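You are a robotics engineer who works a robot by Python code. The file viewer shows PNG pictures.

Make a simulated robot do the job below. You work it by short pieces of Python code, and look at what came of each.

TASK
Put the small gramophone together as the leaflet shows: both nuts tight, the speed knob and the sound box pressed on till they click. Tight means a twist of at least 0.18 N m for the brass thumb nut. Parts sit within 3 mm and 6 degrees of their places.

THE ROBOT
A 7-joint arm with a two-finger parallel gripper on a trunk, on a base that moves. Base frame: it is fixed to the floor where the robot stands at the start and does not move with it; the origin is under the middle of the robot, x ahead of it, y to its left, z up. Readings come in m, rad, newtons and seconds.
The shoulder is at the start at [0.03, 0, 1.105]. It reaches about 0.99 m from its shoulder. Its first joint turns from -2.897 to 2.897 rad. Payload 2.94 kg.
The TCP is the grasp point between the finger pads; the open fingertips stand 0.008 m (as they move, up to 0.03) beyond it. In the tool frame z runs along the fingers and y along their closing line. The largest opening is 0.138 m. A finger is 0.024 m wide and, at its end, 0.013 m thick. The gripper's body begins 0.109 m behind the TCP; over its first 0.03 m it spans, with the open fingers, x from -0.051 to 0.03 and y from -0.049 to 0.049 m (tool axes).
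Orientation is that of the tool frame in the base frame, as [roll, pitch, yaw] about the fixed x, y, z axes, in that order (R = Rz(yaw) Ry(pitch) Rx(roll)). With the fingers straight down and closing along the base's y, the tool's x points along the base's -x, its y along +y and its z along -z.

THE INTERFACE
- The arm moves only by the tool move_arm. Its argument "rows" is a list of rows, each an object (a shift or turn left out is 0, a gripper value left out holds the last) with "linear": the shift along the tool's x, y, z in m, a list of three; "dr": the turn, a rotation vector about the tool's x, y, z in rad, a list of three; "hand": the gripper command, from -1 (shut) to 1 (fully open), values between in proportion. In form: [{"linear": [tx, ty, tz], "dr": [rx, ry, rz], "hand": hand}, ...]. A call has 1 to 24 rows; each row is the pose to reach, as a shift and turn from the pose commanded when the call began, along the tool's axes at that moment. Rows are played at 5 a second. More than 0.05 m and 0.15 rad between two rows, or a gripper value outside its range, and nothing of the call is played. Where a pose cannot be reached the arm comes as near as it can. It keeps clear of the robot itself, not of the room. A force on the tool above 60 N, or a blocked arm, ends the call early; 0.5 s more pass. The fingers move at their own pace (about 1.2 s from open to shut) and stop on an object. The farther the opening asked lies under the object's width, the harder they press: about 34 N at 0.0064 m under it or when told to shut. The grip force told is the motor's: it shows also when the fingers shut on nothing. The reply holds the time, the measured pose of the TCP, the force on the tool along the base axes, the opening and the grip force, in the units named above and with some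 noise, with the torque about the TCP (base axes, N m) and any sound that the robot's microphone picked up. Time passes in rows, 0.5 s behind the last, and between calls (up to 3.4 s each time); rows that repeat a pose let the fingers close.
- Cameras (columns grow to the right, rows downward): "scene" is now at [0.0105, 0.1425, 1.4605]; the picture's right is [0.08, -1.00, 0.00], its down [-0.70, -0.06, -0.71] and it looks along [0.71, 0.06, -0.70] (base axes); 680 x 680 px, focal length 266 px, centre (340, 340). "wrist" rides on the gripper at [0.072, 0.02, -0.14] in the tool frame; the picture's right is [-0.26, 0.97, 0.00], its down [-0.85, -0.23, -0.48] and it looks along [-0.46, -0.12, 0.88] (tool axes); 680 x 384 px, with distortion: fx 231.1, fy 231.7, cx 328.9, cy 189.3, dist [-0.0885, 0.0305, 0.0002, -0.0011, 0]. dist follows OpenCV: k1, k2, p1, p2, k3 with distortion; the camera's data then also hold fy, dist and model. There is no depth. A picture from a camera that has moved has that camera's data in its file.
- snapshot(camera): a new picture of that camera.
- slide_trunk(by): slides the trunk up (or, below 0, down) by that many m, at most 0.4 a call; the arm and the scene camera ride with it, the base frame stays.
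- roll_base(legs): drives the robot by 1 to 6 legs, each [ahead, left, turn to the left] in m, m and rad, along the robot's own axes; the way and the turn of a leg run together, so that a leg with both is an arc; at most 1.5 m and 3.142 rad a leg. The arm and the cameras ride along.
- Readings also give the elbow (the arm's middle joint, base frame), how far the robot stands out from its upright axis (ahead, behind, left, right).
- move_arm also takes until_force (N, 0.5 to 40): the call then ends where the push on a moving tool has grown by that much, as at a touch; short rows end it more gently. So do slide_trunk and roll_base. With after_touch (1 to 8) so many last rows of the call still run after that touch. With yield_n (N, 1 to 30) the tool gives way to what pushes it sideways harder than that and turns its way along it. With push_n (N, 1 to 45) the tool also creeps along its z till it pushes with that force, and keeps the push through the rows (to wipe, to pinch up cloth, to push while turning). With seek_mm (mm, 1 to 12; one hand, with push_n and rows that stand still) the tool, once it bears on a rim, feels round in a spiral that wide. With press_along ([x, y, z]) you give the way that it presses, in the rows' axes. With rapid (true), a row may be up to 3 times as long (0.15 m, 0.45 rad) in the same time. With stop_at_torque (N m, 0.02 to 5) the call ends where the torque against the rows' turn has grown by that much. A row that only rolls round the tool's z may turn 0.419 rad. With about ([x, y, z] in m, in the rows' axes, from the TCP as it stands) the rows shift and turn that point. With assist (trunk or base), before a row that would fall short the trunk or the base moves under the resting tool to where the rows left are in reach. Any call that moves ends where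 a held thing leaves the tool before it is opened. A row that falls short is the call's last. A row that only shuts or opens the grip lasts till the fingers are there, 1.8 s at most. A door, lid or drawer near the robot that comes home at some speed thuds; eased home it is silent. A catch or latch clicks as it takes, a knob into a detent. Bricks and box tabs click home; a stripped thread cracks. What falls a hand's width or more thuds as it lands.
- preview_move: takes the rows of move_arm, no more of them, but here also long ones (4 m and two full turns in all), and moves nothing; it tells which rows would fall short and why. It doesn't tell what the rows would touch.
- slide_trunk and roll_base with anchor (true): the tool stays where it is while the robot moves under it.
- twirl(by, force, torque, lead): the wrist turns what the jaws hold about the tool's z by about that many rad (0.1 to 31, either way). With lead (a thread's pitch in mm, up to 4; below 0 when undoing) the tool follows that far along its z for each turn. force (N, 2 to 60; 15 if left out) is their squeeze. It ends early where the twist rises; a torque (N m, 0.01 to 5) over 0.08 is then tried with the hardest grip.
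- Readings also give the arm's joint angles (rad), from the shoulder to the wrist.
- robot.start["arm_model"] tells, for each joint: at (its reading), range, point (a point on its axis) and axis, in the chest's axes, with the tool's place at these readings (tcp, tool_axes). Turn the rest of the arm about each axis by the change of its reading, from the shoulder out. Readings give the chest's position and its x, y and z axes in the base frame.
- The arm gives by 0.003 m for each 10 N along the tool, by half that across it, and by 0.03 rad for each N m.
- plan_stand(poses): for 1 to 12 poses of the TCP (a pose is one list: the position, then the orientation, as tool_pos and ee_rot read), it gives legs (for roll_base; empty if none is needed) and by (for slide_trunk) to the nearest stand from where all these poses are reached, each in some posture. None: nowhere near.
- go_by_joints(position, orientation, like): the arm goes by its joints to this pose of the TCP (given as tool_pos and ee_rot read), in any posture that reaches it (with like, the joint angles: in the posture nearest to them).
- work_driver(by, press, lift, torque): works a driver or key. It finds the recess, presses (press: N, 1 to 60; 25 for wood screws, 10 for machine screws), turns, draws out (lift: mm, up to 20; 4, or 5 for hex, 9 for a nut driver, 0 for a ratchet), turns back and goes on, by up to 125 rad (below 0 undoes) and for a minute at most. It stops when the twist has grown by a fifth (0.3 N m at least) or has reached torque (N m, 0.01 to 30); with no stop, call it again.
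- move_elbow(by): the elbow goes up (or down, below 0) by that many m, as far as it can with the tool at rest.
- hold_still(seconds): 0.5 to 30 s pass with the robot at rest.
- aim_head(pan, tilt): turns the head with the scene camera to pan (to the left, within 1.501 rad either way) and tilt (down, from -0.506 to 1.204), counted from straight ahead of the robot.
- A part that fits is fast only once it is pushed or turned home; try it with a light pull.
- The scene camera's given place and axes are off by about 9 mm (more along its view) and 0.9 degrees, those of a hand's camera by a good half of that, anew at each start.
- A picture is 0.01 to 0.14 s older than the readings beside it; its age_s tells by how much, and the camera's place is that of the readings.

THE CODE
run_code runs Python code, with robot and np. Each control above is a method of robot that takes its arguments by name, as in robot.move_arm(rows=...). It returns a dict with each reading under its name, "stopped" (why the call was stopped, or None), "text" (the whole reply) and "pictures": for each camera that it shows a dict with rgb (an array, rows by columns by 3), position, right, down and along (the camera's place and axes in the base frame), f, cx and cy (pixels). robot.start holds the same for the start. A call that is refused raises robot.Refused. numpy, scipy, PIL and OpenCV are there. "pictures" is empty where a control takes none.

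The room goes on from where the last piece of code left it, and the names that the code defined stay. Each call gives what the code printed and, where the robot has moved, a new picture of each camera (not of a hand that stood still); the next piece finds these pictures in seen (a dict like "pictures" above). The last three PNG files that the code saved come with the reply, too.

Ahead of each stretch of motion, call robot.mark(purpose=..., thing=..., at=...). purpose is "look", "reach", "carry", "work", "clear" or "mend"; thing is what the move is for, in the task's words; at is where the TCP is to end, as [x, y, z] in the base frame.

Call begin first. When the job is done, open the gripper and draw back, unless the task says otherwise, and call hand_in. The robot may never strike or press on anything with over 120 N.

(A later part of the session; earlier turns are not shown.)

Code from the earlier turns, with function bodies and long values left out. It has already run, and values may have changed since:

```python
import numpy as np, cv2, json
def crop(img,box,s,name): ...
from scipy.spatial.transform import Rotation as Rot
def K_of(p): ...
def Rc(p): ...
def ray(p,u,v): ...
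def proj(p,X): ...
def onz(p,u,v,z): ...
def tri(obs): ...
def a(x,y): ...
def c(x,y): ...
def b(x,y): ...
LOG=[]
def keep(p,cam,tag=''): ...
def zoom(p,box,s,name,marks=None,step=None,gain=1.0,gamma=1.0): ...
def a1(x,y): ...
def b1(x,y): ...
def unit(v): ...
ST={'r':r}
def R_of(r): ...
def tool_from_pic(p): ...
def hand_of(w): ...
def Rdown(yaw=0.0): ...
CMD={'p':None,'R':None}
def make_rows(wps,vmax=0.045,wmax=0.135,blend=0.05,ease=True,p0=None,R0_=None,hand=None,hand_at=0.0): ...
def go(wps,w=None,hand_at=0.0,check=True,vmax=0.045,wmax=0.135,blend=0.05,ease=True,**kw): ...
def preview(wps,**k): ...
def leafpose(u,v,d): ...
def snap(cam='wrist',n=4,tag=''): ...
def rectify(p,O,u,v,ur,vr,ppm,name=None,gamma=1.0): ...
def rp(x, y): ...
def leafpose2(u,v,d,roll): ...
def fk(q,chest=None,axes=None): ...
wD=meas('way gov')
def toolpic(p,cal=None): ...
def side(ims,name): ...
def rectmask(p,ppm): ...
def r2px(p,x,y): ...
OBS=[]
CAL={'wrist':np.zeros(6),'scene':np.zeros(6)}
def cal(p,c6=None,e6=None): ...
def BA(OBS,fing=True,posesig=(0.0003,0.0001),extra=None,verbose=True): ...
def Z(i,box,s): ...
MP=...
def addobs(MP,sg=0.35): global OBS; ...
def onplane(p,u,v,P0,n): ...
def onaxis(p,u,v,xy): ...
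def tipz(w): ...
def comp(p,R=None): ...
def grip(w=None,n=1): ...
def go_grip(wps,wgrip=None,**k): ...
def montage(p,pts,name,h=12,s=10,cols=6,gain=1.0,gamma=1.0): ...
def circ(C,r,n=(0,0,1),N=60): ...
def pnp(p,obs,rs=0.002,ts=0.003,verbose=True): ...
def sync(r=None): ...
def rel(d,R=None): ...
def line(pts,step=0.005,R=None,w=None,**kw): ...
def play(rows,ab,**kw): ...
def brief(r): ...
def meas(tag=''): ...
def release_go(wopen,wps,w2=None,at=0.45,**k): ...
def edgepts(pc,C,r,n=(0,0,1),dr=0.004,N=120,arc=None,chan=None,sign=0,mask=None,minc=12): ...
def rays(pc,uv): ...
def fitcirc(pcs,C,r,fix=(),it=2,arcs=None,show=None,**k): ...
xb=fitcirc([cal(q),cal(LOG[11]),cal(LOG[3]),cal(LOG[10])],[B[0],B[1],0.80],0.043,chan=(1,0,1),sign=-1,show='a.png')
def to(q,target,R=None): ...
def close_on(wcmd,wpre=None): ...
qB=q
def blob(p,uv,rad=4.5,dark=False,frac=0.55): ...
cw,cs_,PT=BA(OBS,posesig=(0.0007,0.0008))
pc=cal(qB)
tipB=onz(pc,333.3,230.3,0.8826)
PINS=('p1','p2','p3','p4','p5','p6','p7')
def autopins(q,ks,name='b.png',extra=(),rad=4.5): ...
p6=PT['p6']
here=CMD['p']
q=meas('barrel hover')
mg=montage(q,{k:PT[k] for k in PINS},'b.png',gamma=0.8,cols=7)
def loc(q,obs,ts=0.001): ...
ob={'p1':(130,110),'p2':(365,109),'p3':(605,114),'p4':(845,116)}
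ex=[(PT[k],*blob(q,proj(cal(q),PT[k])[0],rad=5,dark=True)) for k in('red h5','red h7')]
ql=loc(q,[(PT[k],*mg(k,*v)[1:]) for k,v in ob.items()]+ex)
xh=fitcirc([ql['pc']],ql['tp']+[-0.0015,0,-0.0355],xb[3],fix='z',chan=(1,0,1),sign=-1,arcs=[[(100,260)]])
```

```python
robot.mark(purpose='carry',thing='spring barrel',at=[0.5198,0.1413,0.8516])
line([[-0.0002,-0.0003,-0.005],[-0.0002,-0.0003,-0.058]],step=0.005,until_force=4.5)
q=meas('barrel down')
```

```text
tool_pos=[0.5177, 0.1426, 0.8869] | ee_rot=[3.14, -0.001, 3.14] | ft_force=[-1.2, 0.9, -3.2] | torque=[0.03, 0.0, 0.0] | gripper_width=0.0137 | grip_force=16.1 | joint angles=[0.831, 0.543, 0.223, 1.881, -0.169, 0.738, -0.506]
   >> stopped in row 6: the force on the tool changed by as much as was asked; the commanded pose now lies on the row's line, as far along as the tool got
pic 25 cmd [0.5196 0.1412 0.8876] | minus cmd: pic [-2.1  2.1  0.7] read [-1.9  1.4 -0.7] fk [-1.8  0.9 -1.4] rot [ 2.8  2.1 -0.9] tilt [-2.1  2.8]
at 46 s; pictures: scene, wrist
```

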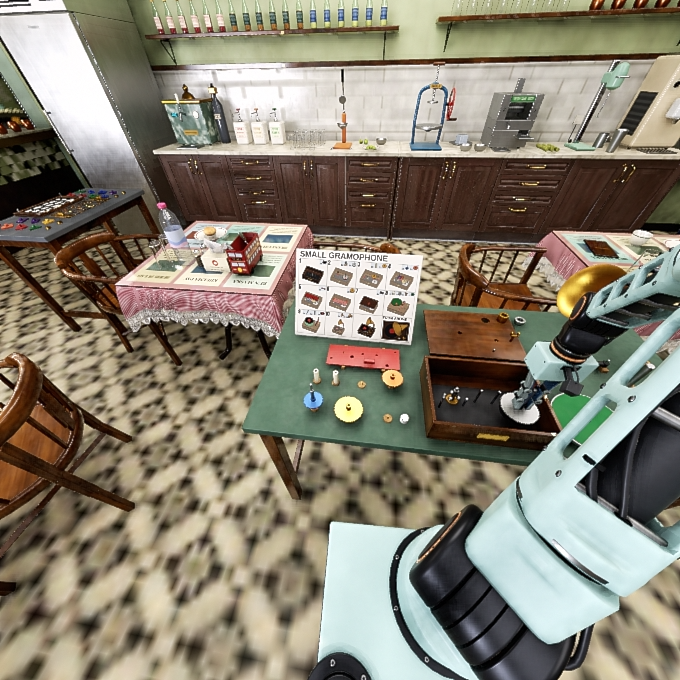

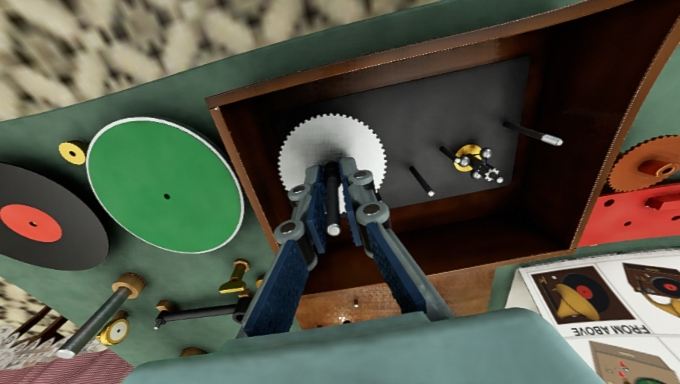

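```python
print(ST['r']['text'])
mg=montage(q,{k:PT[k] for k in PINS[:5]+('red h5','red h6','red h7')},'b.png',gamma=0.8,cols=4)
print(blob(q,(333.3,230.3),rad=8))
side([zoom(LOG[24],(270,105,395,245),6,None),zoom(q,(270,105,395,245),6,None)],'a.png')
```

```text
t: 46.4
tool_pos: [0.5177, 0.1426, 0.8869]
ee_rot: [3.14, -0.001, 3.14]
ft_force: [-1.2, 0.9, -3.2]
torque: [0.03, 0.0, 0.0]
gripper_width: 0.0137
grip_force: 16.1
joint angles: [0.831, 0.543, 0.223, 1.881, -0.169, 0.738, -0.506]
elbow: [0.2909, 0.2732, 1.396]
joints allow a turn about the tool's z of: [4.538, -3.142]
trunk travel left (down, up): [-0.325, 0.128]
robot x, y, heading: [0.1116, 0.422, 0.005]
stands out: [0.458, 0.283, 0.283, 0.336]
chest position: [0.1133, 0.426, 1.1042]
chest axes: [[1.0, 0.0031, -0.0002], [-0.0031, 1.0, 0.0001], [0.0002, -0.0001, 1.0]]
head pan, tilt: [0.082, 0.777]
stopped in row 6: the force on the tool changed by as much as was asked; the commanded pose now lies on the row's line, as far along as the tool got
(np.float64(333.12737629638616), np.float64(229.44294301619792))
at 46 s; pictures: b.png, a.png
```

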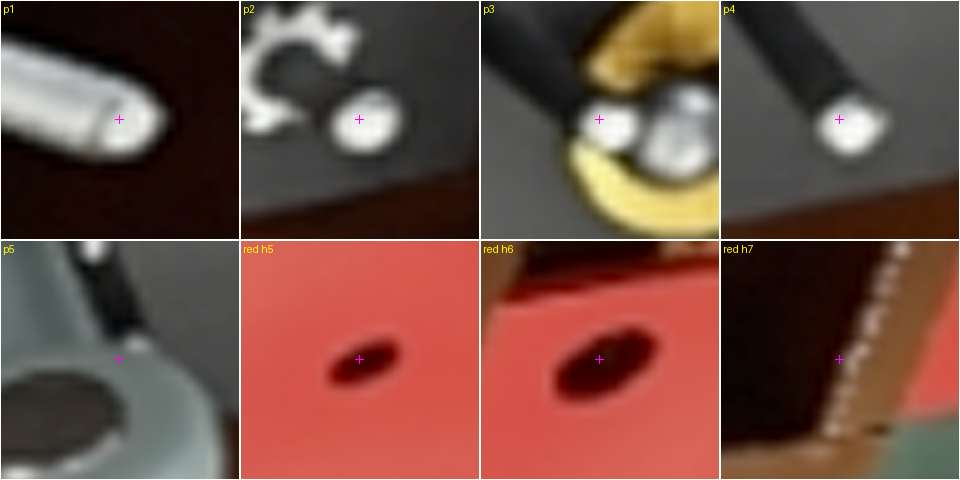

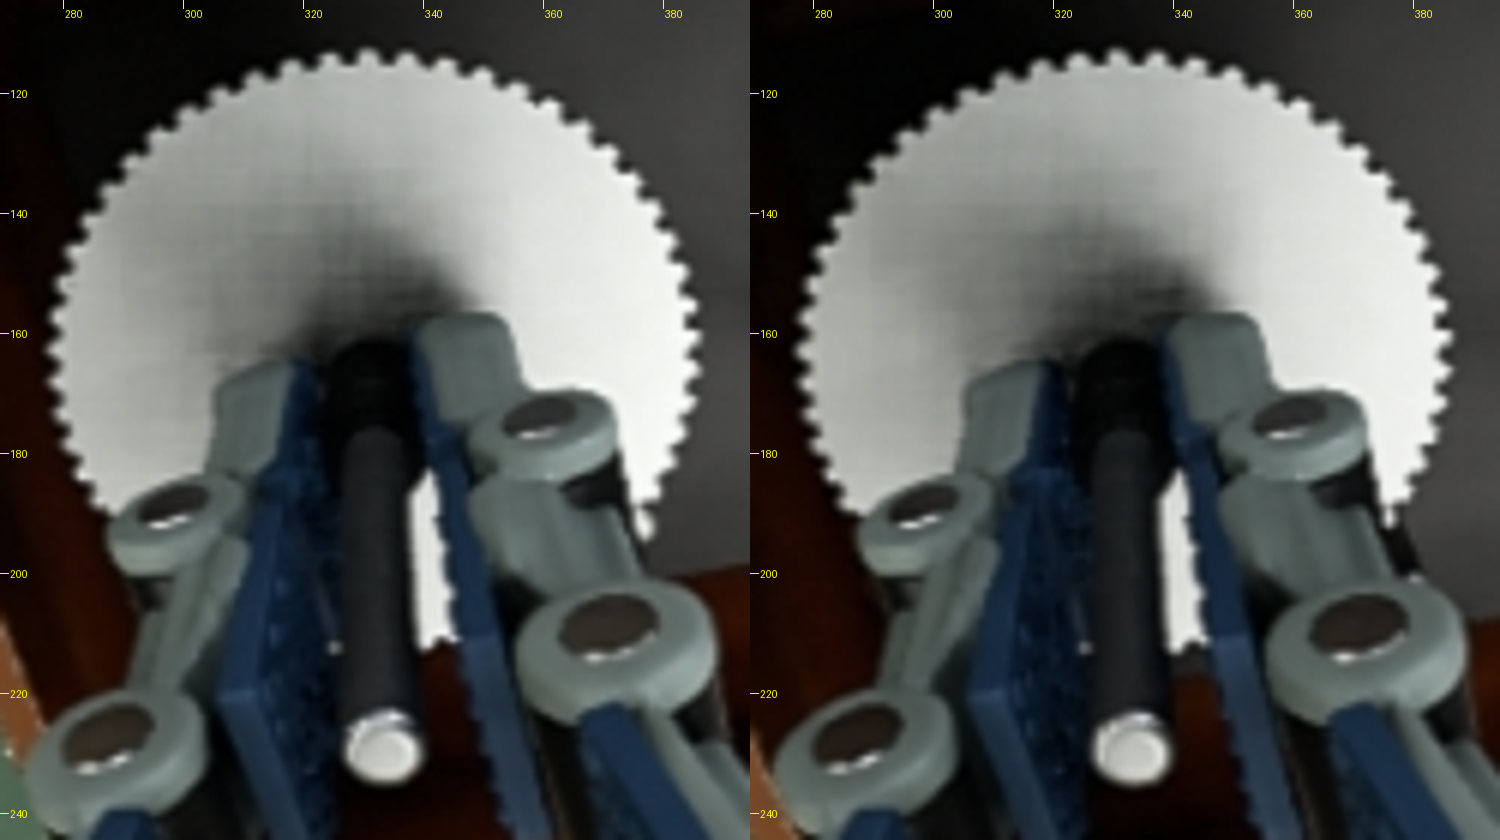

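```python
ob={'p1':(130,124),'p2':(366,122),'p3':(609,126),'p4':(850,126),'red h5':(364,363),'red h6':(606,365)}
ql2=loc(q,[(PT[k],*mg(k,*v)[1:]) for k,v in ob.items()],ts=0.002)
print(ql2['tp']-ql['tp'], q['fk']-LOG[24]['fk'])
```

```text
pnp tool [0.5179 0.1413 0.8875] tilt [-2.1  2.9] vs reported [-0.66 -0.81 -0.12] rms px 0.15
[-0.0021 -0.0002 -0.0164] [-0.0026 -0.0003 -0.0168]
at 46 s; pictures: none, as the robot has not moved
```

```python
line([[0.0021,-0.0001,0.0003],[0.0021,-0.0001,-0.004],[0.0021,-0.0001,-0.04]],step=0.003,until_force=4.5)
q=meas('barrel down')
```

```text
tool_pos=[0.5186, 0.1422, 0.8506] | ee_rot=[3.14, -0.001, 3.14] | ft_force=[-0.7, 0.7, -1.9] | torque=[0.0, -0.04, -0.01] | gripper_width=0.0137 | grip_force=15.9 | joint angles=[0.81, 0.616, 0.202, 1.883, -0.19, 0.661, -0.489]
   >> stopped in row 15: the force on the tool changed by as much as was asked; the commanded pose now lies on the row's line, as far along as the tool got
pic 26 cmd [0.5217 0.1411 0.8514] | minus cmd: pic [-1.3  0.9  0.8] read [-3.1  1.1 -0.8] fk [-0.9  0.4 -0.5] rot [ 1.8  0.1 -1. ] tilt [-0.1  1.8]
at 50 s; pictures: scene, wrist
```

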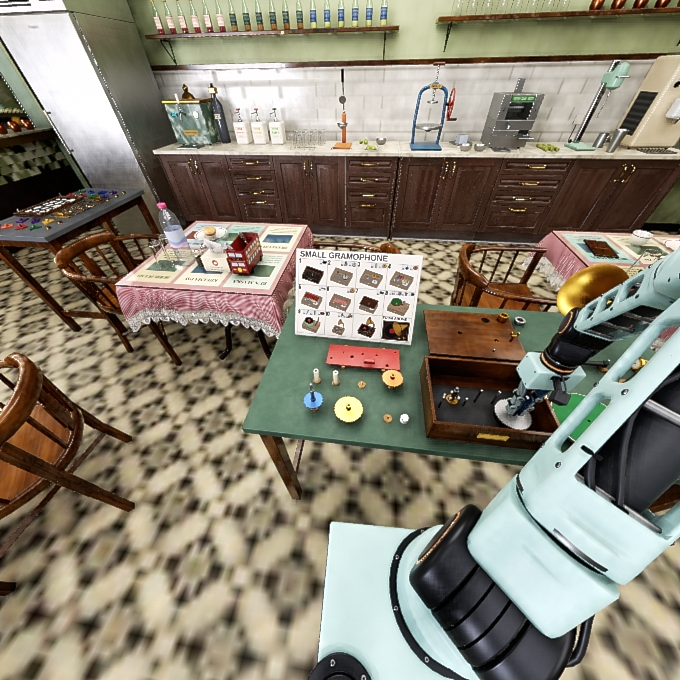

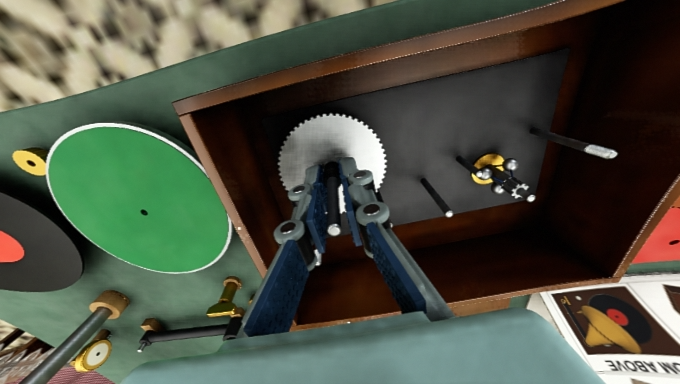

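```python
q26=q
robot.mark(purpose='clear',thing='spring barrel',at=[0.52,0.141,0.94])
grip(0.024)
S2=PT['spacer2']; Y90=Rdown(np.radians(88))
robot.mark(purpose='reach',thing='spacer',at=[S2[0],S2[1],0.843])
here=CMD['p']
go([(np.array([here[0],here[1],0.975]),None,0.035),(np.array([S2[0]-0.003,S2[1]-0.015,0.965]),Y90,0.05),(np.array([S2[0],S2[1],0.885]),Y90)],wmax=0.148,vmax=0.049)
q=meas('over spacer2')
zoom(q,(260,80,400,220),7,'a.png',marks=[proj(cal(q),S2)]);
```

```text
tool_pos=[0.5188, 0.142, 0.8508] | ee_rot=[3.141, -0.001, 3.14] | ft_force=[0.7, 0.5, 0.1] | torque=[0.04, 0.03, -0.01] | gripper_width=0.024 | grip_force=0.2 | joint angles=[0.81, 0.618, 0.202, 1.883, -0.19, 0.66, -0.489]
   >> mean force: [-0.14, -0.15, -1.03]
tool_pos=[0.6055, 0.6274, 0.8856] | ee_rot=[3.14, 0.0, -1.611] | ft_force=[-0.6, -0.8, 0.6] | torque=[-0.02, 0.02, 0.02] | gripper_width=0.024 | grip_force=0.1 | joint angles=[0.044, 0.696, 0.606, 1.749, -0.504, 0.857, -0.735]
pic 27 cmd [0.6078 0.6255 0.885 ] | minus cmd: pic [-2.   0.1  0.3] read [-2.3  1.9  0.6] fk [-3.2  0.3 -0.1] rot [-0.5  1.5 -5. ] tilt [-1.5 -0.5]
at 54 s; pictures: scene, wrist, a.png
```

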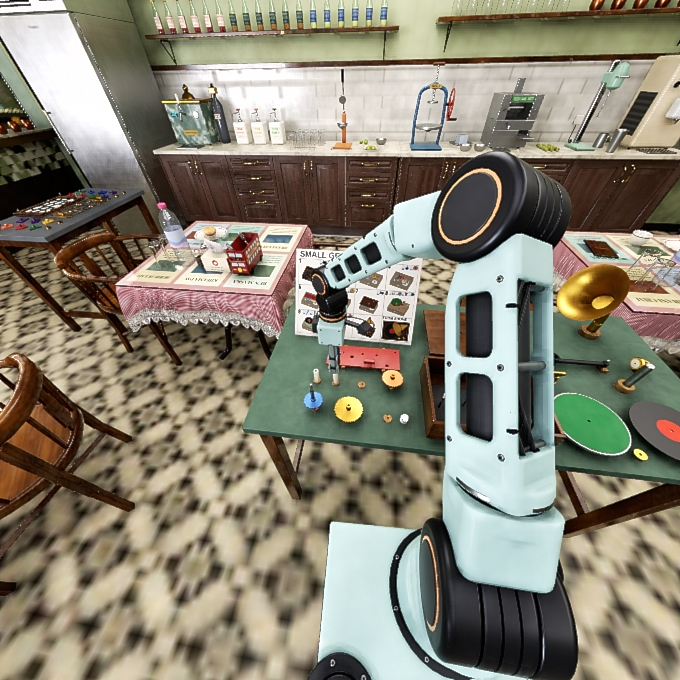

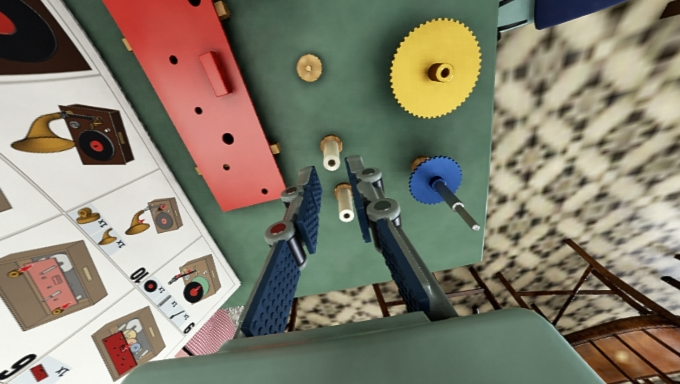

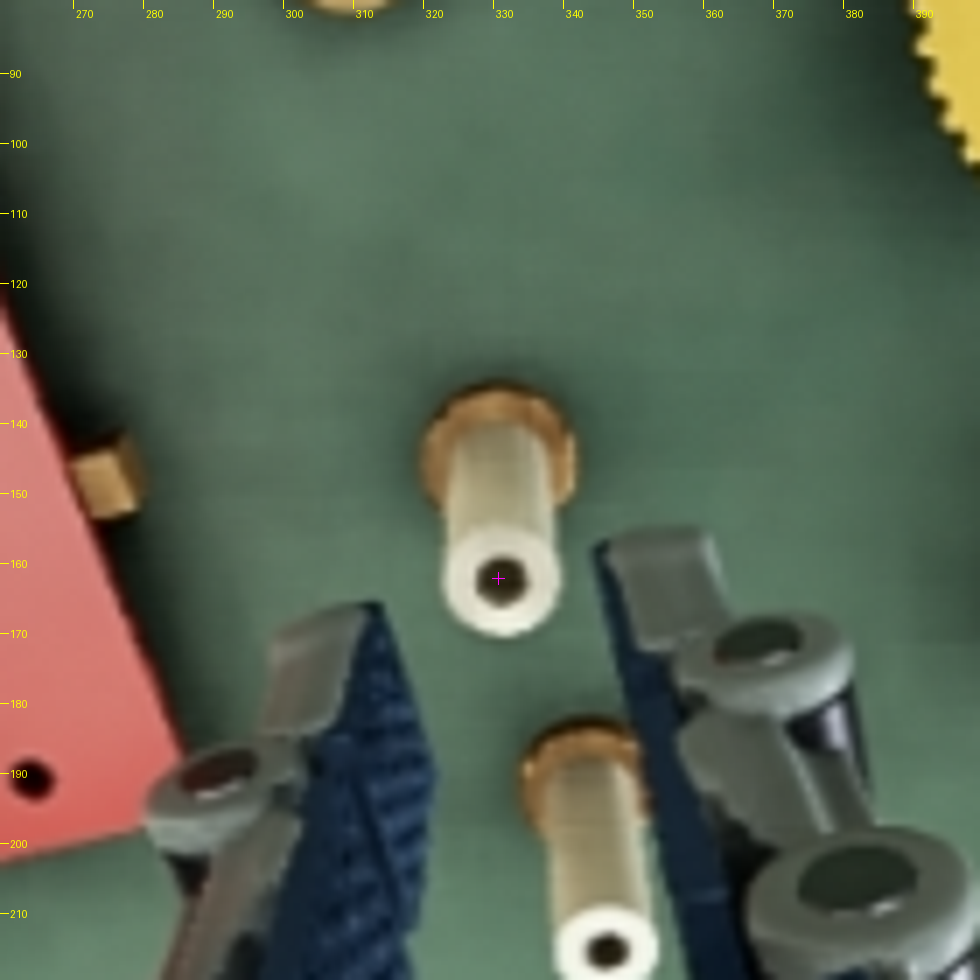

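```python
def addblob(q,ks,dark=True,r=0.0055):
    pc=cal(q)
    for k in ks:
        uv=proj(pc,PT[k])[0]; d=(PT[k]-pc['position'])@pc['along']
        rr=(0.008 if k in('red h3','red h6') else r)*231/d
        u,v=blob(q,uv,rad=max(3.5,rr),dark=dark,frac=0.5); MP[k]=[o for o in MP[k] if o[0]!=q['id']]+[(q['id'],u,v)]; print('  ',k,np.round([u-uv[0],v-uv[1]],1),end='')
    print()
COARSE=('cFL','cNR','cNL','cFR','cNLb','stand a','stand b','leaf BR','red NL')
def refit(verbose=False):
    global PT
    addobs({k:v for k,v in MP.items() if k in COARSE},sg=1.0);addobs({k:v for k,v in MP.items() if k not in COARSE},sg=0.3)
    cw,cs_,PT=BA(OBS,posesig=(0.0007,0.0008),verbose=verbose); CAL['wrist']=cw;CAL['scene']=cs_
    print('cam in tool',cal(toolpic(wD))['position'],np.round(cw*1e3,2))
addblob(q,('red h1','red h3','red h4','red h5','spacer1','spacer2','yellow hub'))
addblob(LOG[22],('red h1','red h3','red h4','red h5','red h6','red h7','spacer1','spacer2'))
mg=montage(q,{k:PT[k] for k in ('red h1','red h3','red h4','red h5','spacer1','spacer2','yellow hub','blue top')},'b.png',cols=4)
refit()
S2=onz(cal(q),*MP['spacer2'][-2][1:],PT['spacer2'][2]); print(S2,PT['spacer2'],PT['spacer1'],q['tp'])
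```

```text
red h1 [0.  0.1]   red h3 [-0.2  0.1]   red h4 [0. 0.]   red h5 [ 0.3 -0.1]   spacer1 [0.3 0.2]   spacer2 [0.6 0.3]   yellow hub [ 1.  -0.2]
   red h1 [0.  0.5]   red h3 [0.2 0.6]   red h4 [-0.1  0.5]   red h5 [-0.1  0.3]   red h6 [-0.   0.5]   red h7 [0.1 0.4]   spacer1 [-0.5  0.7]   spacer2 [-0.7  0.5]
cam in tool [ 0.0777  0.0183 -0.1413] [-6.04 -0.28 -2.49 -3.1  -3.78 -3.58]
[0.6075 0.6256 0.8313] [0.6075 0.6254 0.8313] [0.6099 0.6855 0.8315] [0.6068 0.626  0.8852]
at 54 s; pictures: b.png
```

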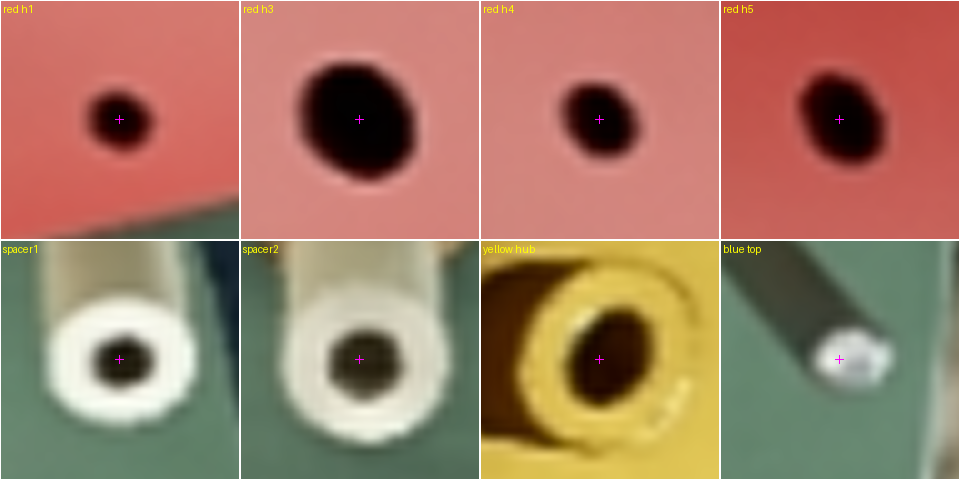

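```python
go([to(q,[S2[0],S2[1],0.841])],vmax=0.025)
close_on(0.0115,0.018)
q=meas('spacer2 gripped')
def inhand(q,uv,z):
    X=onz(cal(q),*uv,z); return q['tR'].T@(X-q['tp'])
uvt=blob(q,proj(cal(q),S2)[0],rad=7,dark=True,frac=0.5); hS=inhand(q,uvt,S2[2]); print(uvt,hS)
zoom(q,(280,120,390,230),9,'a.png',marks=[np.array(uvt)]);
```

```text
tool_pos=[0.6053, 0.6255, 0.8412] | ee_rot=[3.14, 0.001, -1.603] | ft_force=[0.8, -0.8, 0.5] | torque=[0.0, 0.01, 0.01] | gripper_width=0.024 | grip_force=0.1 | joint angles=[0.026, 0.778, 0.579, 1.758, -0.574, 0.782, -0.693]
tool_pos=[0.6054, 0.6255, 0.8411] | ee_rot=[3.14, 0.001, -1.603] | ft_force=[0.0, 0.3, -1.0] | torque=[0.02, 0.02, -0.01] | gripper_width=0.0151 | grip_force=16.6 | joint angles=[0.026, 0.778, 0.578, 1.758, -0.574, 0.78, -0.693]
   >> mean force: [-0.06, 0.05, 0.15]
pic 28 cmd [0.6086 0.6251 0.8408] | minus cmd: pic [-1.7  0.5 -0.3] read [-3.2  0.4  0.3] fk [-3.3  0.3  0.2] rot [0.7 2.4 2.3] tilt [-2.4  0.7]
(np.float64(333.7160288517197), np.float64(185.27326359052984)) [0.     0.0007 0.0095]
at 57 s; pictures: scene, wrist, a.png
```

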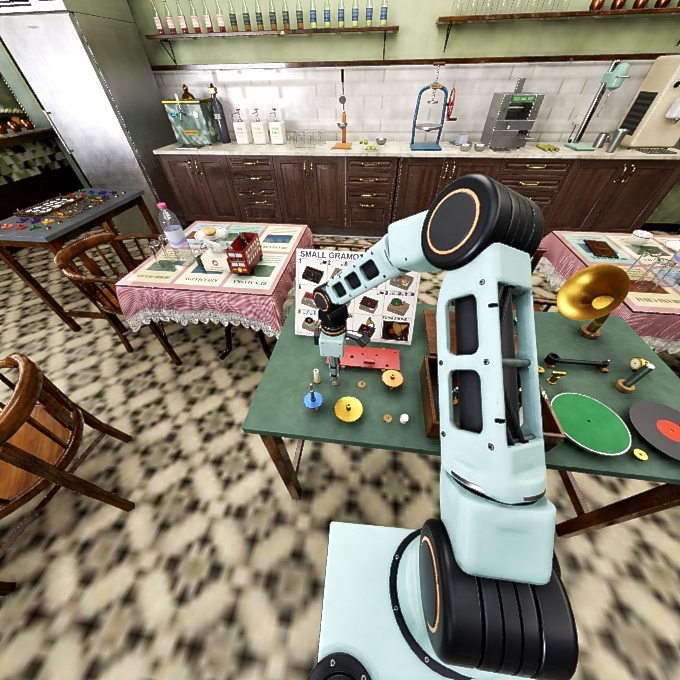

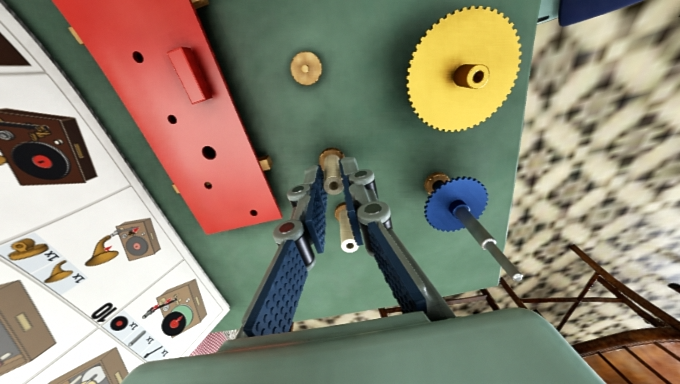

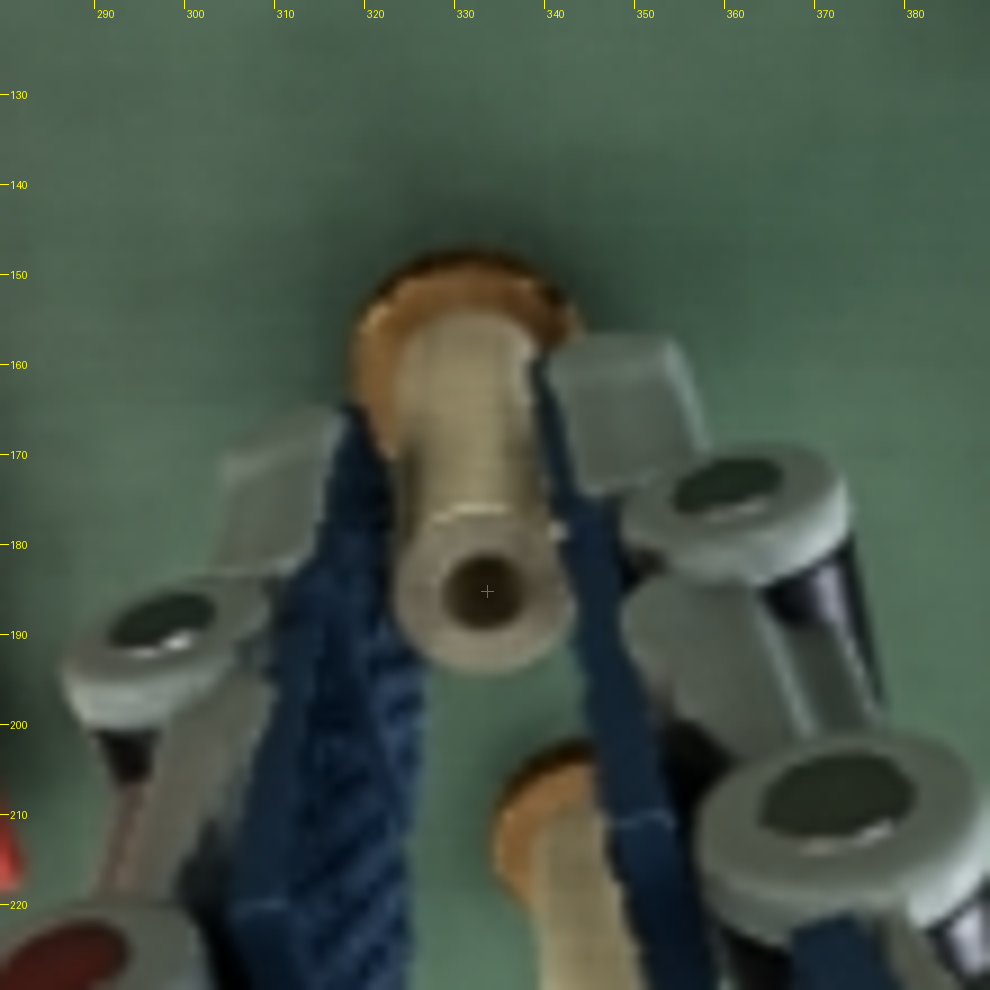

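```python
def meas(tag=''):
    q=snap('wrist',3,tag); p,R=tool_from_pic(q); r=ST['r']; c=CMD['p'].copy()
    q['fk']=fk(r['joint angles'])[0][-1]-np.array([0.0002,0.0005,-0.0005]);q['rd']=np.array(r['tool_pos']);q['rep']=p.copy()
    m=(p+q['rd']+q['fk'])/3
    best=0.65*m+0.35*c if np.linalg.norm(c-m)<0.004 else m
    q['position']=np.array(q['position'])+best-p; q['tp'],q['tR']=best,R; CMD['p']=best.copy(); q['cmd']=best.copy()
    print('pic',q['id'],'at',best,'| minus old cmd: pic',np.round((p-c)*1e3,1),'read',np.round((q['rd']-c)*1e3,1),'fk',np.round((q['fk']-c)*1e3,1),'rot',np.round(Rot.from_matrix(R@CMD['R'].T).as_rotvec()*1e3,1),'tilt',np.round(R[:2,2]*1e3,1))
    return q
CMD['p']=CMD['p']+[-0.002,0.0003,0]
p1=PT['p1']; here=CMD['p']
robot.mark(purpose='carry',thing='spacer',at=[p1[0],p1[1],0.849])
go([(np.array([here[0],here[1],0.965]),None,0.05),(np.array([p1[0],p1[1],0.975]),Y90,0.03),(np.array([p1[0],p1[1],0.94]),Y90)])
q=meas('spacer2 hover')
mg=montage(q,{k:PT[k] for k in PINS[:5]},'b.png',gamma=0.8,cols=7)
tpc=cal(toolpic(q))
zoom(q,(280,110,390,220),9,'a.png',marks=[proj(tpc,circ([0,0.0004,0.0568],0.0076)),proj(cal(q),p1)]);
```

```text
tool_pos=[0.5391, 0.3239, 0.9388] | ee_rot=[3.14, 0.001, -1.603] | ft_force=[0.5, 0.5, -0.1] | torque=[0.01, 0.02, -0.01] | gripper_width=0.0151 | grip_force=15.9 | joint angles=[0.82, 0.377, 0.661, 2.061, -0.316, 0.806, -1.506]
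pic 29 at [0.5387 0.3243 0.939 ] | minus old cmd: pic [ 2.6 -2.8 -1.7] read [ 1.2 -1.9 -1.2] fk [ 0.1 -2.  -1.6] rot [2.  2.3 3.1] tilt [-2.3  2. ]
at 59 s; pictures: scene, wrist, b.png, a.png
```

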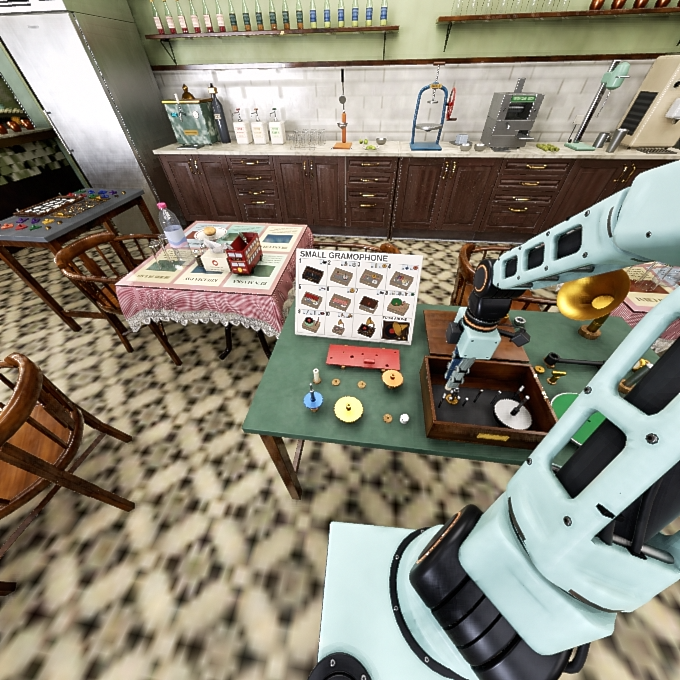

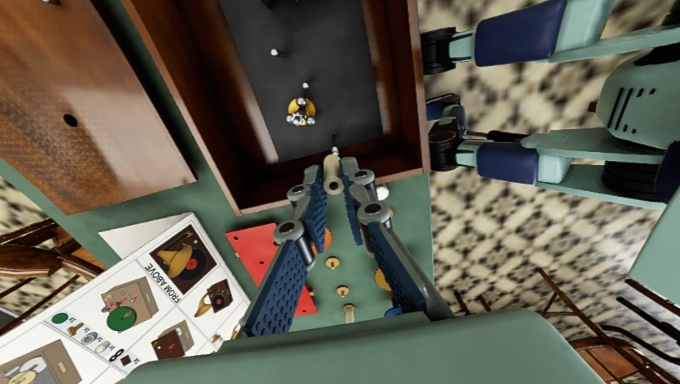

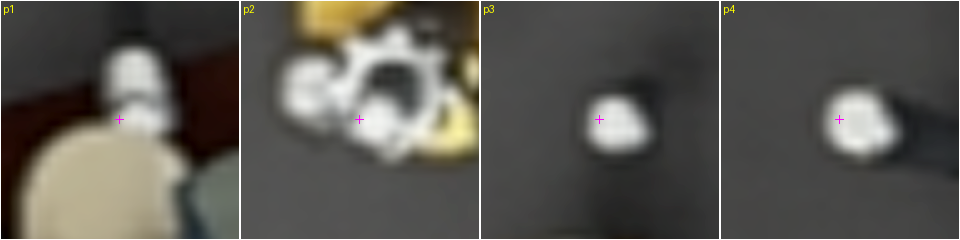

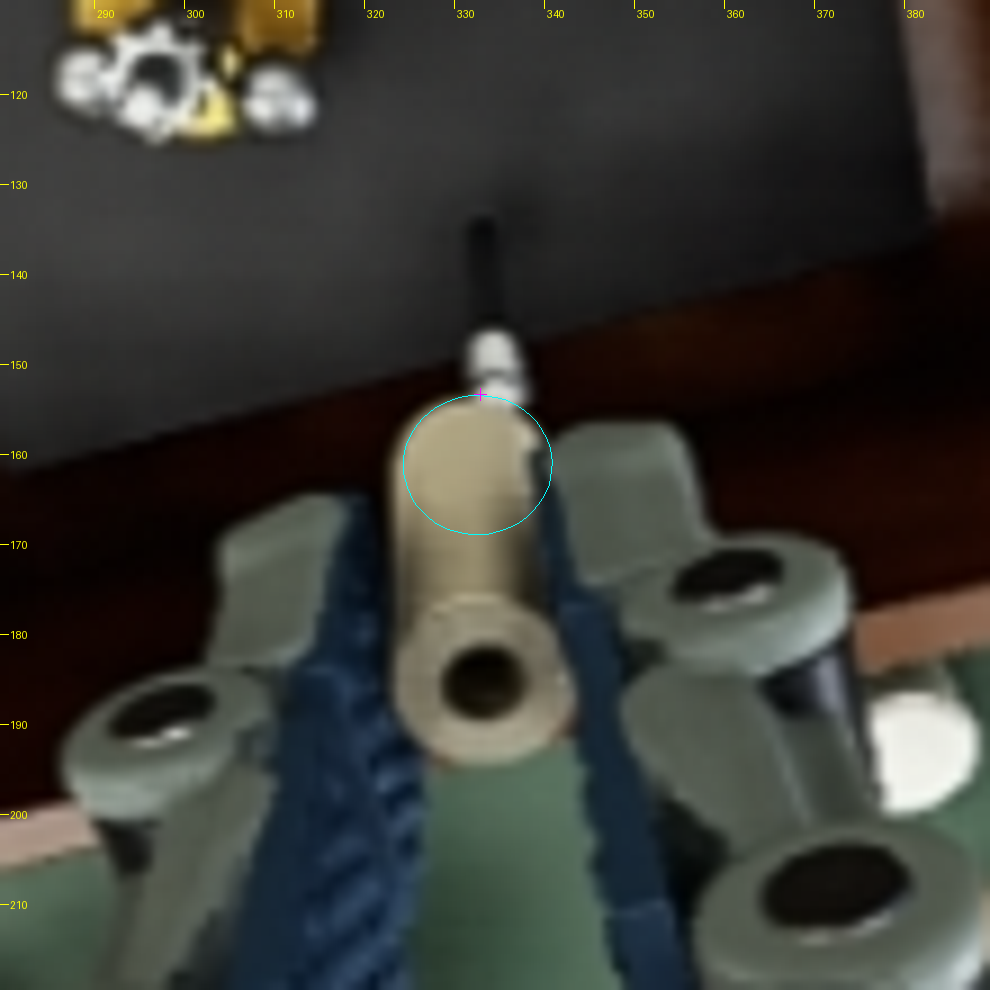

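```python
ob={'p1':(142,123),'p2':(378,121),'p3':(614,124),'p4':(857,123)}
for k,v in ob.items(): MP[k].append(mg(k,*v))
ql=loc(q,[(PT[k],*mg(k,*v)[1:]) for k,v in ob.items()],ts=0.002)
def aim(ql,h,target):
    """world shift that puts the in-hand point h over the target (xy)"""
    X=ql['tp']+ql['tR']@np.array(h); d=np.array(target)[:2]-X[:2]; print('part at',X,'shift mm',np.round(d*1e3,2)); return d
d=aim(ql,[0,0,0.0568],PT['p1'])
CMD['p']=ql['tp'].copy()
line([[d[0],d[1],-0.008],[d[0],d[1],-0.094]],step=0.005,until_force=3)
q=meas('spacer2 down')
zoom(q,(260,100,400,240),7,'a.png',gamma=0.7);
```

```text
pnp tool [0.5403 0.3236 0.9387] tilt [-2.3  2.1] vs reported [ 1.59 -0.76 -0.33] rms px 0.23
part at [0.5402 0.3237 0.8819] shift mm [-2.31  2.08]
tool_pos=[0.5348, 0.3302, 0.912] | ee_rot=[3.14, 0.001, -1.603] | ft_force=[-0.2, 0.3, 0.1] | torque=[-0.01, 0.01, 0.0] | gripper_width=0.0151 | grip_force=16.4 | joint angles=[0.785, 0.414, 0.63, 2.098, -0.36, 0.737, -1.459]
   >> stopped in row 7: the force on the tool changed by as much as was asked; the commanded pose now lies on the row's line, as far along as the tool got
pic 30 at [0.535  0.3294 0.9136] | minus old cmd: pic [-2.9  2.9  0.8] read [-3.2  4.6 -0.8] fk [-3.1  3.8  2.3] rot [2.3 3.8 3. ] tilt [-3.8  2.3]
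at 61 s; pictures: scene, wrist, a.png
```

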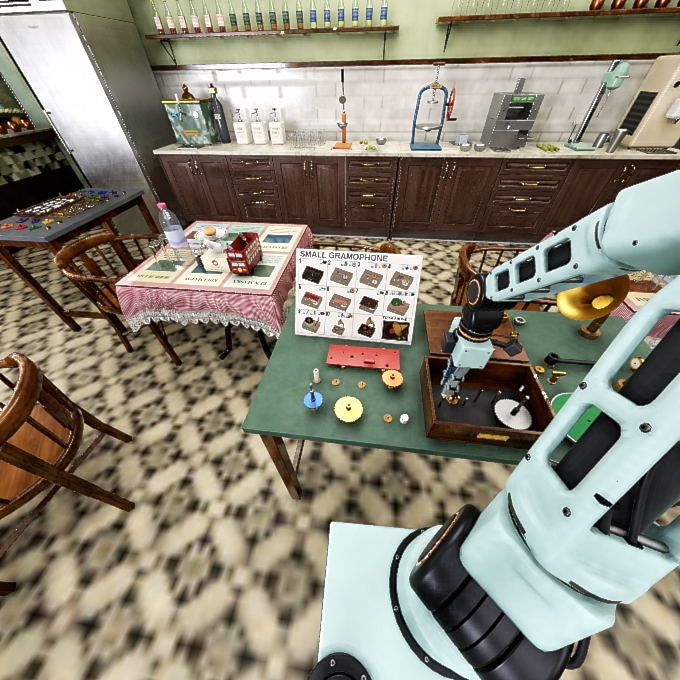

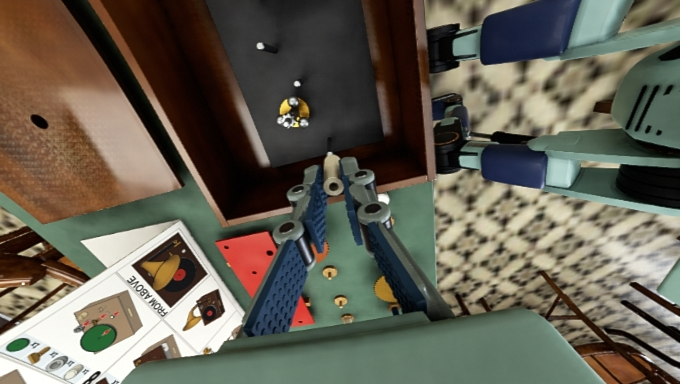

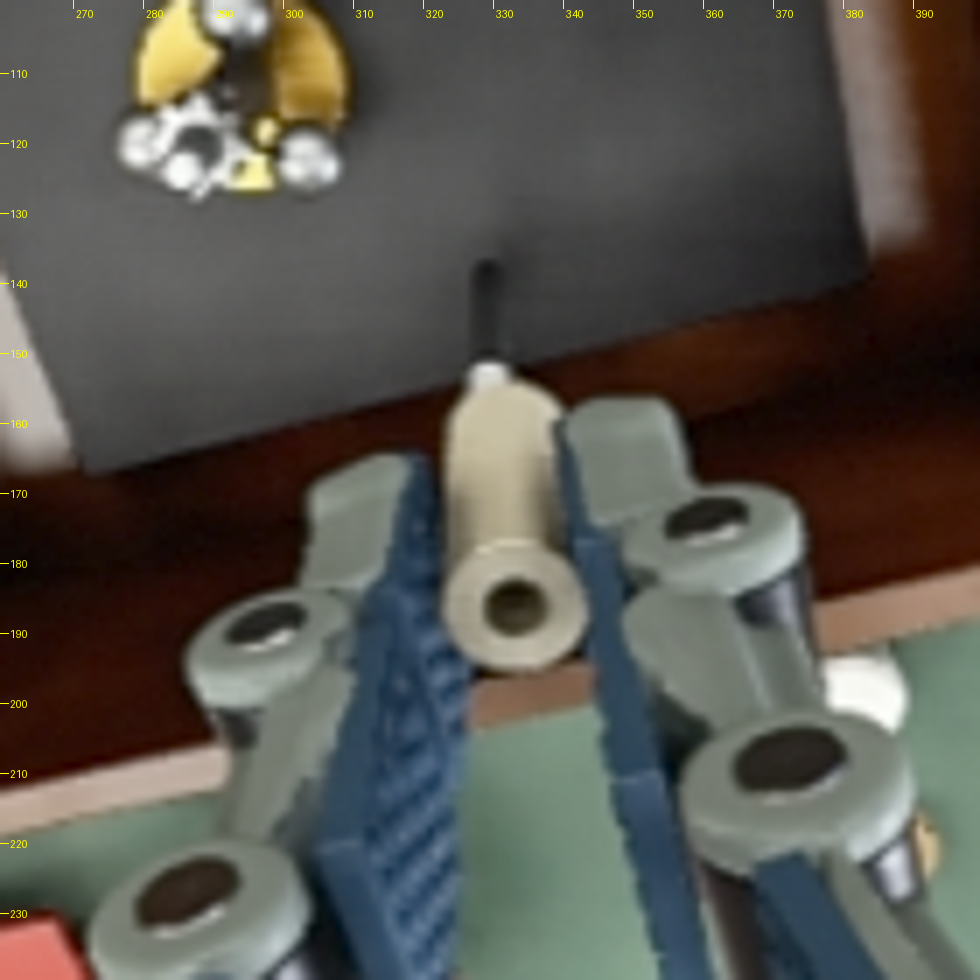

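```python
def settle(s=1.0):
    a_=np.array(ST['r']['tool_pos']); r=robot.hold_still(seconds=s); ST['r']=r
    print('settled by',np.round((np.array(r['tool_pos'])-a_)*1e3,1),'force',r['ft_force'],r.get('mean force')); return r
settle(1.0)
q=meas('spacer2 on tip')
mg=montage(q,{k:PT[k] for k in PINS[:5]},'b.png',gamma=0.8,cols=7)
print(blob(q,(333,186),rad=7,dark=True,frac=0.5),blob(LOG[29],(333,186),rad=7,dark=True,frac=0.5))
```

```text
settled by [0.2 0.  0.4] force [-0.6, 0.3, -0.6] [0.14, 0.06, 0.13]
pic 31 at [0.535  0.3294 0.9138] | minus old cmd: pic [ 0.4 -1.   0.3] read [ 0.   0.8 -1.2] fk [-0.4 -0.   1.7] rot [2.1 3.3 2.9] tilt [-3.3  2.1]
(np.float64(333.28969699962744), np.float64(186.22164736802176)) (np.float64(333.29360898496503), np.float64(185.28747173860316))
at 62 s; pictures: scene, wrist, b.png
```

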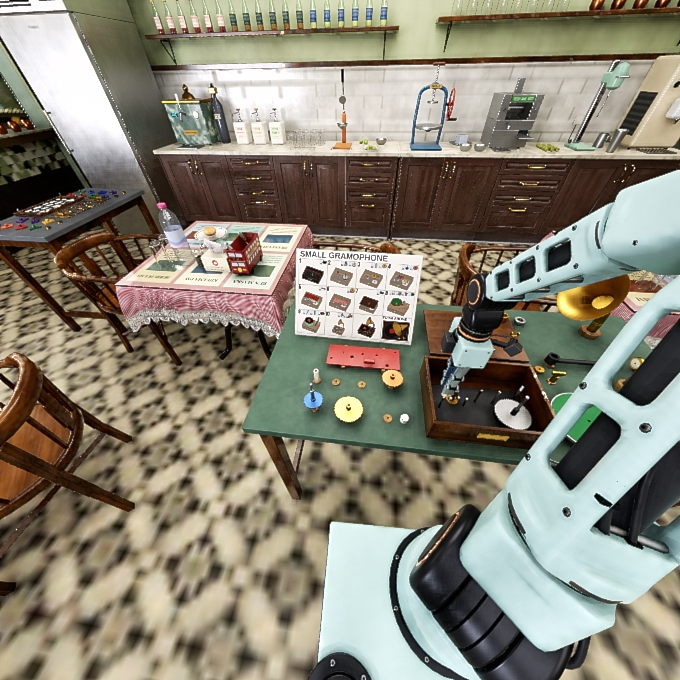

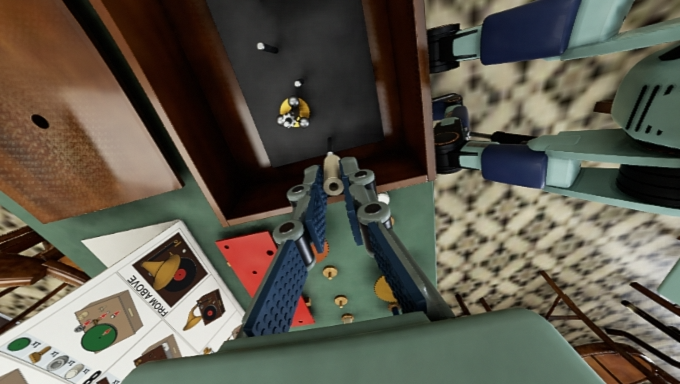

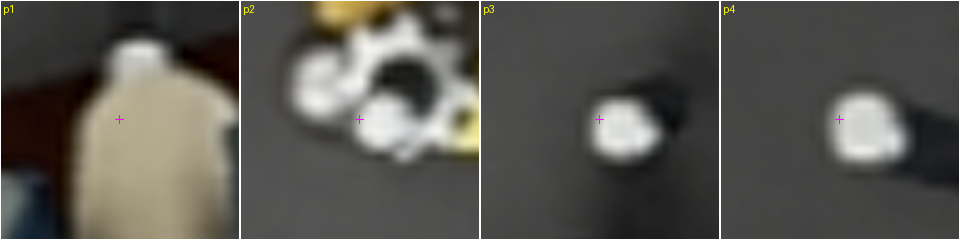

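```python
ob={'p2':(381,122),'p3':(621,127),'p4':(862,128)}
ql=loc(q,[(PT[k],*mg(k,*v)[1:]) for k,v in ob.items()]+[(np.r_[PT['p1'][:2],0.792],329.3,138.3)],ts=0.002)
print(proj(ql['pc'],np.r_[PT['p1'][:2],0.792]),proj(ql['pc'],np.r_[PT['p1'][:2],0.843]))
d=aim(ql,[0,0,0.0555],PT['p1'])
```

```text
pnp tool [0.5364 0.3284 0.9147] tilt [-3.3  2.2] vs reported [ 1.4  -1.    0.95] rms px 0.15
[[329.3019 138.4503]] [[329.481  153.5819]]
part at [0.5362 0.3285 0.8592] shift mm [ 1.68 -2.72]
at 62 s; pictures: none, as the robot has not moved
```

```python
CMD['p']=ql['tp'].copy(); t0=ql['tp'].copy()
line([[d[0],d[1],0.001]],step=0.002)
q=meas('spacer2 shifted')
def pins_loc(q,ks,init=None,ts=0.002,extra=(),show=None):
    """find pin tips as bright blobs, starting from the last solved offset"""
    q0=dict(q)
    if init is not None: q0['position']=q['position']+(np.array(init)-q['tp'])
    for it in range(2):
        pc=cal(q0) if it==0 else out['pc'];obs=[]
        for k in ks:
            uv=proj(pc,PT[k])[0]; dd=(PT[k]-pc['position'])@pc['along']
            obs.append((PT[k],*blob(q,uv,rad=max(3.0,0.0036*231/dd),frac=0.6)))
        qq=pnp(q,obs+list(extra),rs=0.0008,ts=ts,verbose=it==1); out=dict(q); out['tp'],out['tR'],out['pc']=qq['tp'],qq['tR'],qq
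    CMD['p']=out['tp'].copy()
    if show:
        ims=[]
        for X,u,v in obs: ims.append(zoom(q,(u-12,v-12,u+12,v+12),10,None,marks=[proj(qq,X)],step=1000))
        side(ims,show)
    return out
ql=pins_loc(q,('p3','p4'),init=t0+[d[0],d[1],0.001],show='b.png'); print('moved',ql['tp']-t0)
d=aim(ql,[0,0,0.0555],PT['p1'])
zoom(q,(290,120,380,210),10,'a.png',gamma=0.7,marks=[proj(ql['pc'],np.r_[PT['p1'][:2],0.792]),proj(ql['pc'],PT['p1'])]);
```

```text
tool_pos=[0.5356, 0.3271, 0.9158] | ee_rot=[3.14, 0.001, -1.605] | ft_force=[-0.1, -0.1, -0.6] | torque=[0.0, 0.0, -0.03] | gripper_width=0.0151 | grip_force=16.5 | joint angles=[0.792, 0.415, 0.63, 2.091, -0.358, 0.742, -1.47]
pic 32 at [0.5369 0.3259 0.9157] | minus old cmd: pic [-1.  -0.7 -1. ] read [-2.5  1.5  0.1] fk [-2.   0.3  1. ] rot [1.5 1.8 3.7] tilt [-1.8  1.5]
pnp tool [0.5372 0.3246 0.9153] tilt [-1.8  1.5] vs reported [ 0.31 -1.27 -0.41] rms px 0.04
moved [ 0.0008 -0.0038  0.0006]
part at [0.5371 0.3247 0.8598] shift mm [0.78 1.07]
at 63 s; pictures: scene, wrist, b.png, a.png
```

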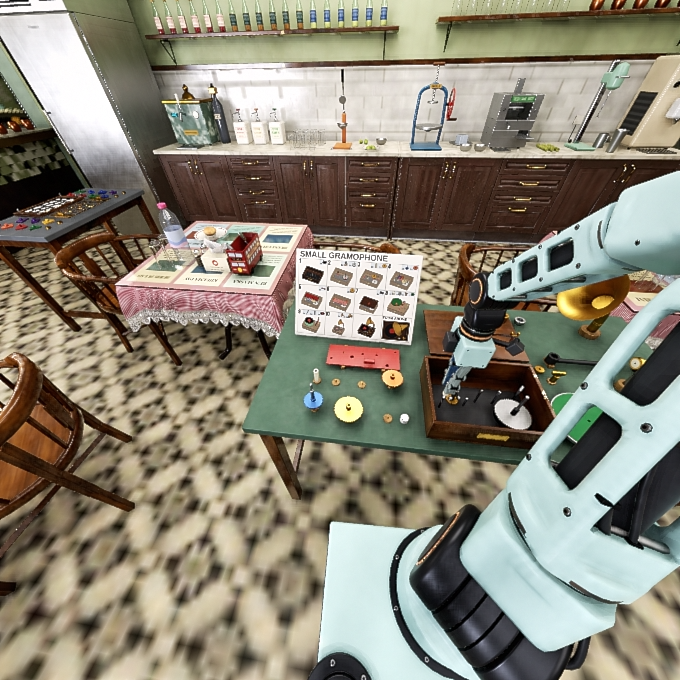

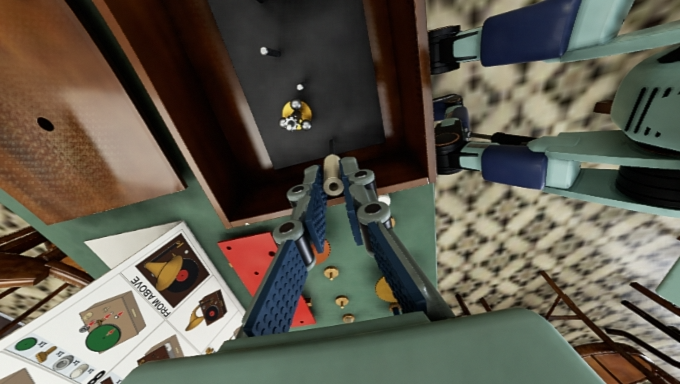

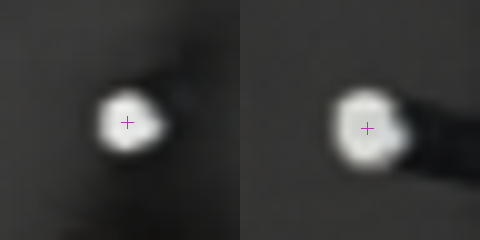

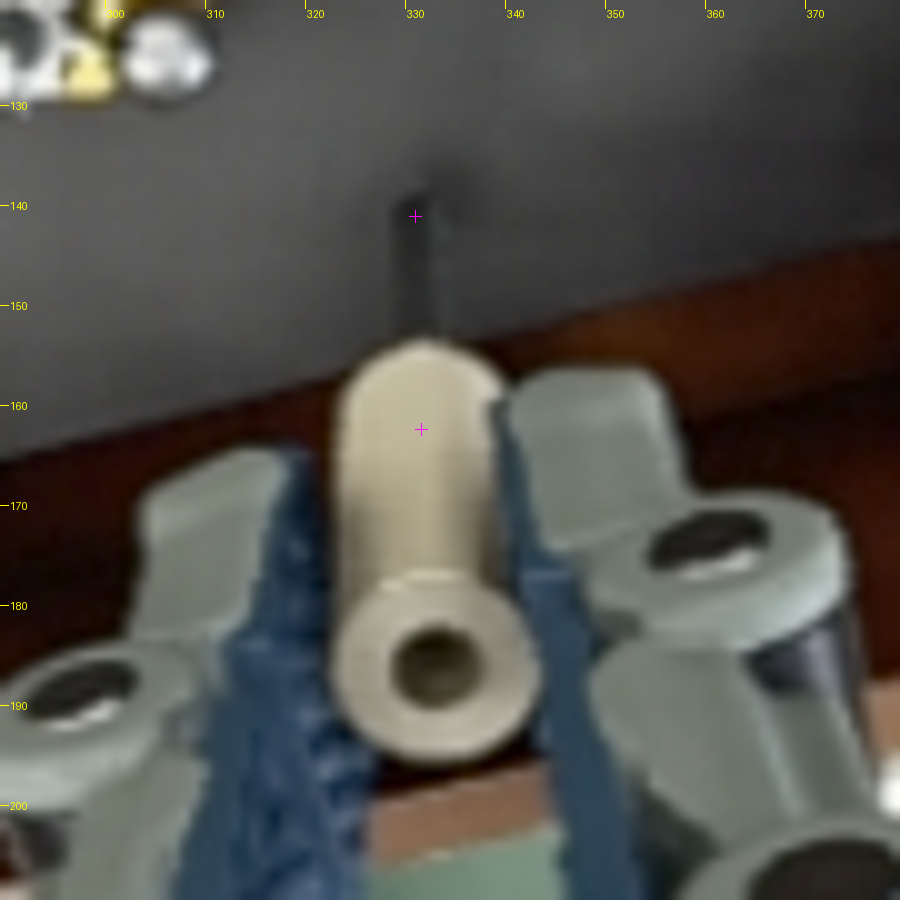

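```python
def seek(push=6,mm=4,n=2,**kw):
    R=CMD['R'].copy()
    r=play([{} for i in range(n)],None,push_n=push,seek_mm=mm,**kw); print('t',r['t'])
    return r
robot.mark(purpose='carry',thing='spacer',at=[0.538,0.3258,0.848])
r=seek(6,4)
q=meas('spacer2 down')
zoom(q,(260,100,400,240),7,'a.png',gamma=0.7);
```

```text
tool_pos=[0.5359, 0.3275, 0.8475] | ee_rot=[-3.128, -0.006, -1.604] | ft_force=[-0.3, -0.3, 0.4] | torque=[-0.03, 0.01, -0.02] | gripper_width=0.0151 | grip_force=16.6 | joint angles=[0.681, 0.548, 0.506, 2.131, -0.501, 0.564, -1.342]
   >> mean force: [0.29, -0.1, 1.7]
   >> the tool went since the first touch: [0.0005, 0.0008, -0.0513]
   >> stopped in row 2: it sank and bears again, or is held from two sides; the commanded pose is now the measured one
t 73.5
pic 33 at [0.5368 0.3267 0.8482] | minus old cmd: pic [ 1.  -0.7  0.5] read [-1.   0.7 -0.5] fk [-0.7 -0.6  1.1] rot [0. 0. 0.] tilt [13.8 -7.5]
at 74 s; pictures: scene, wrist, a.png
```

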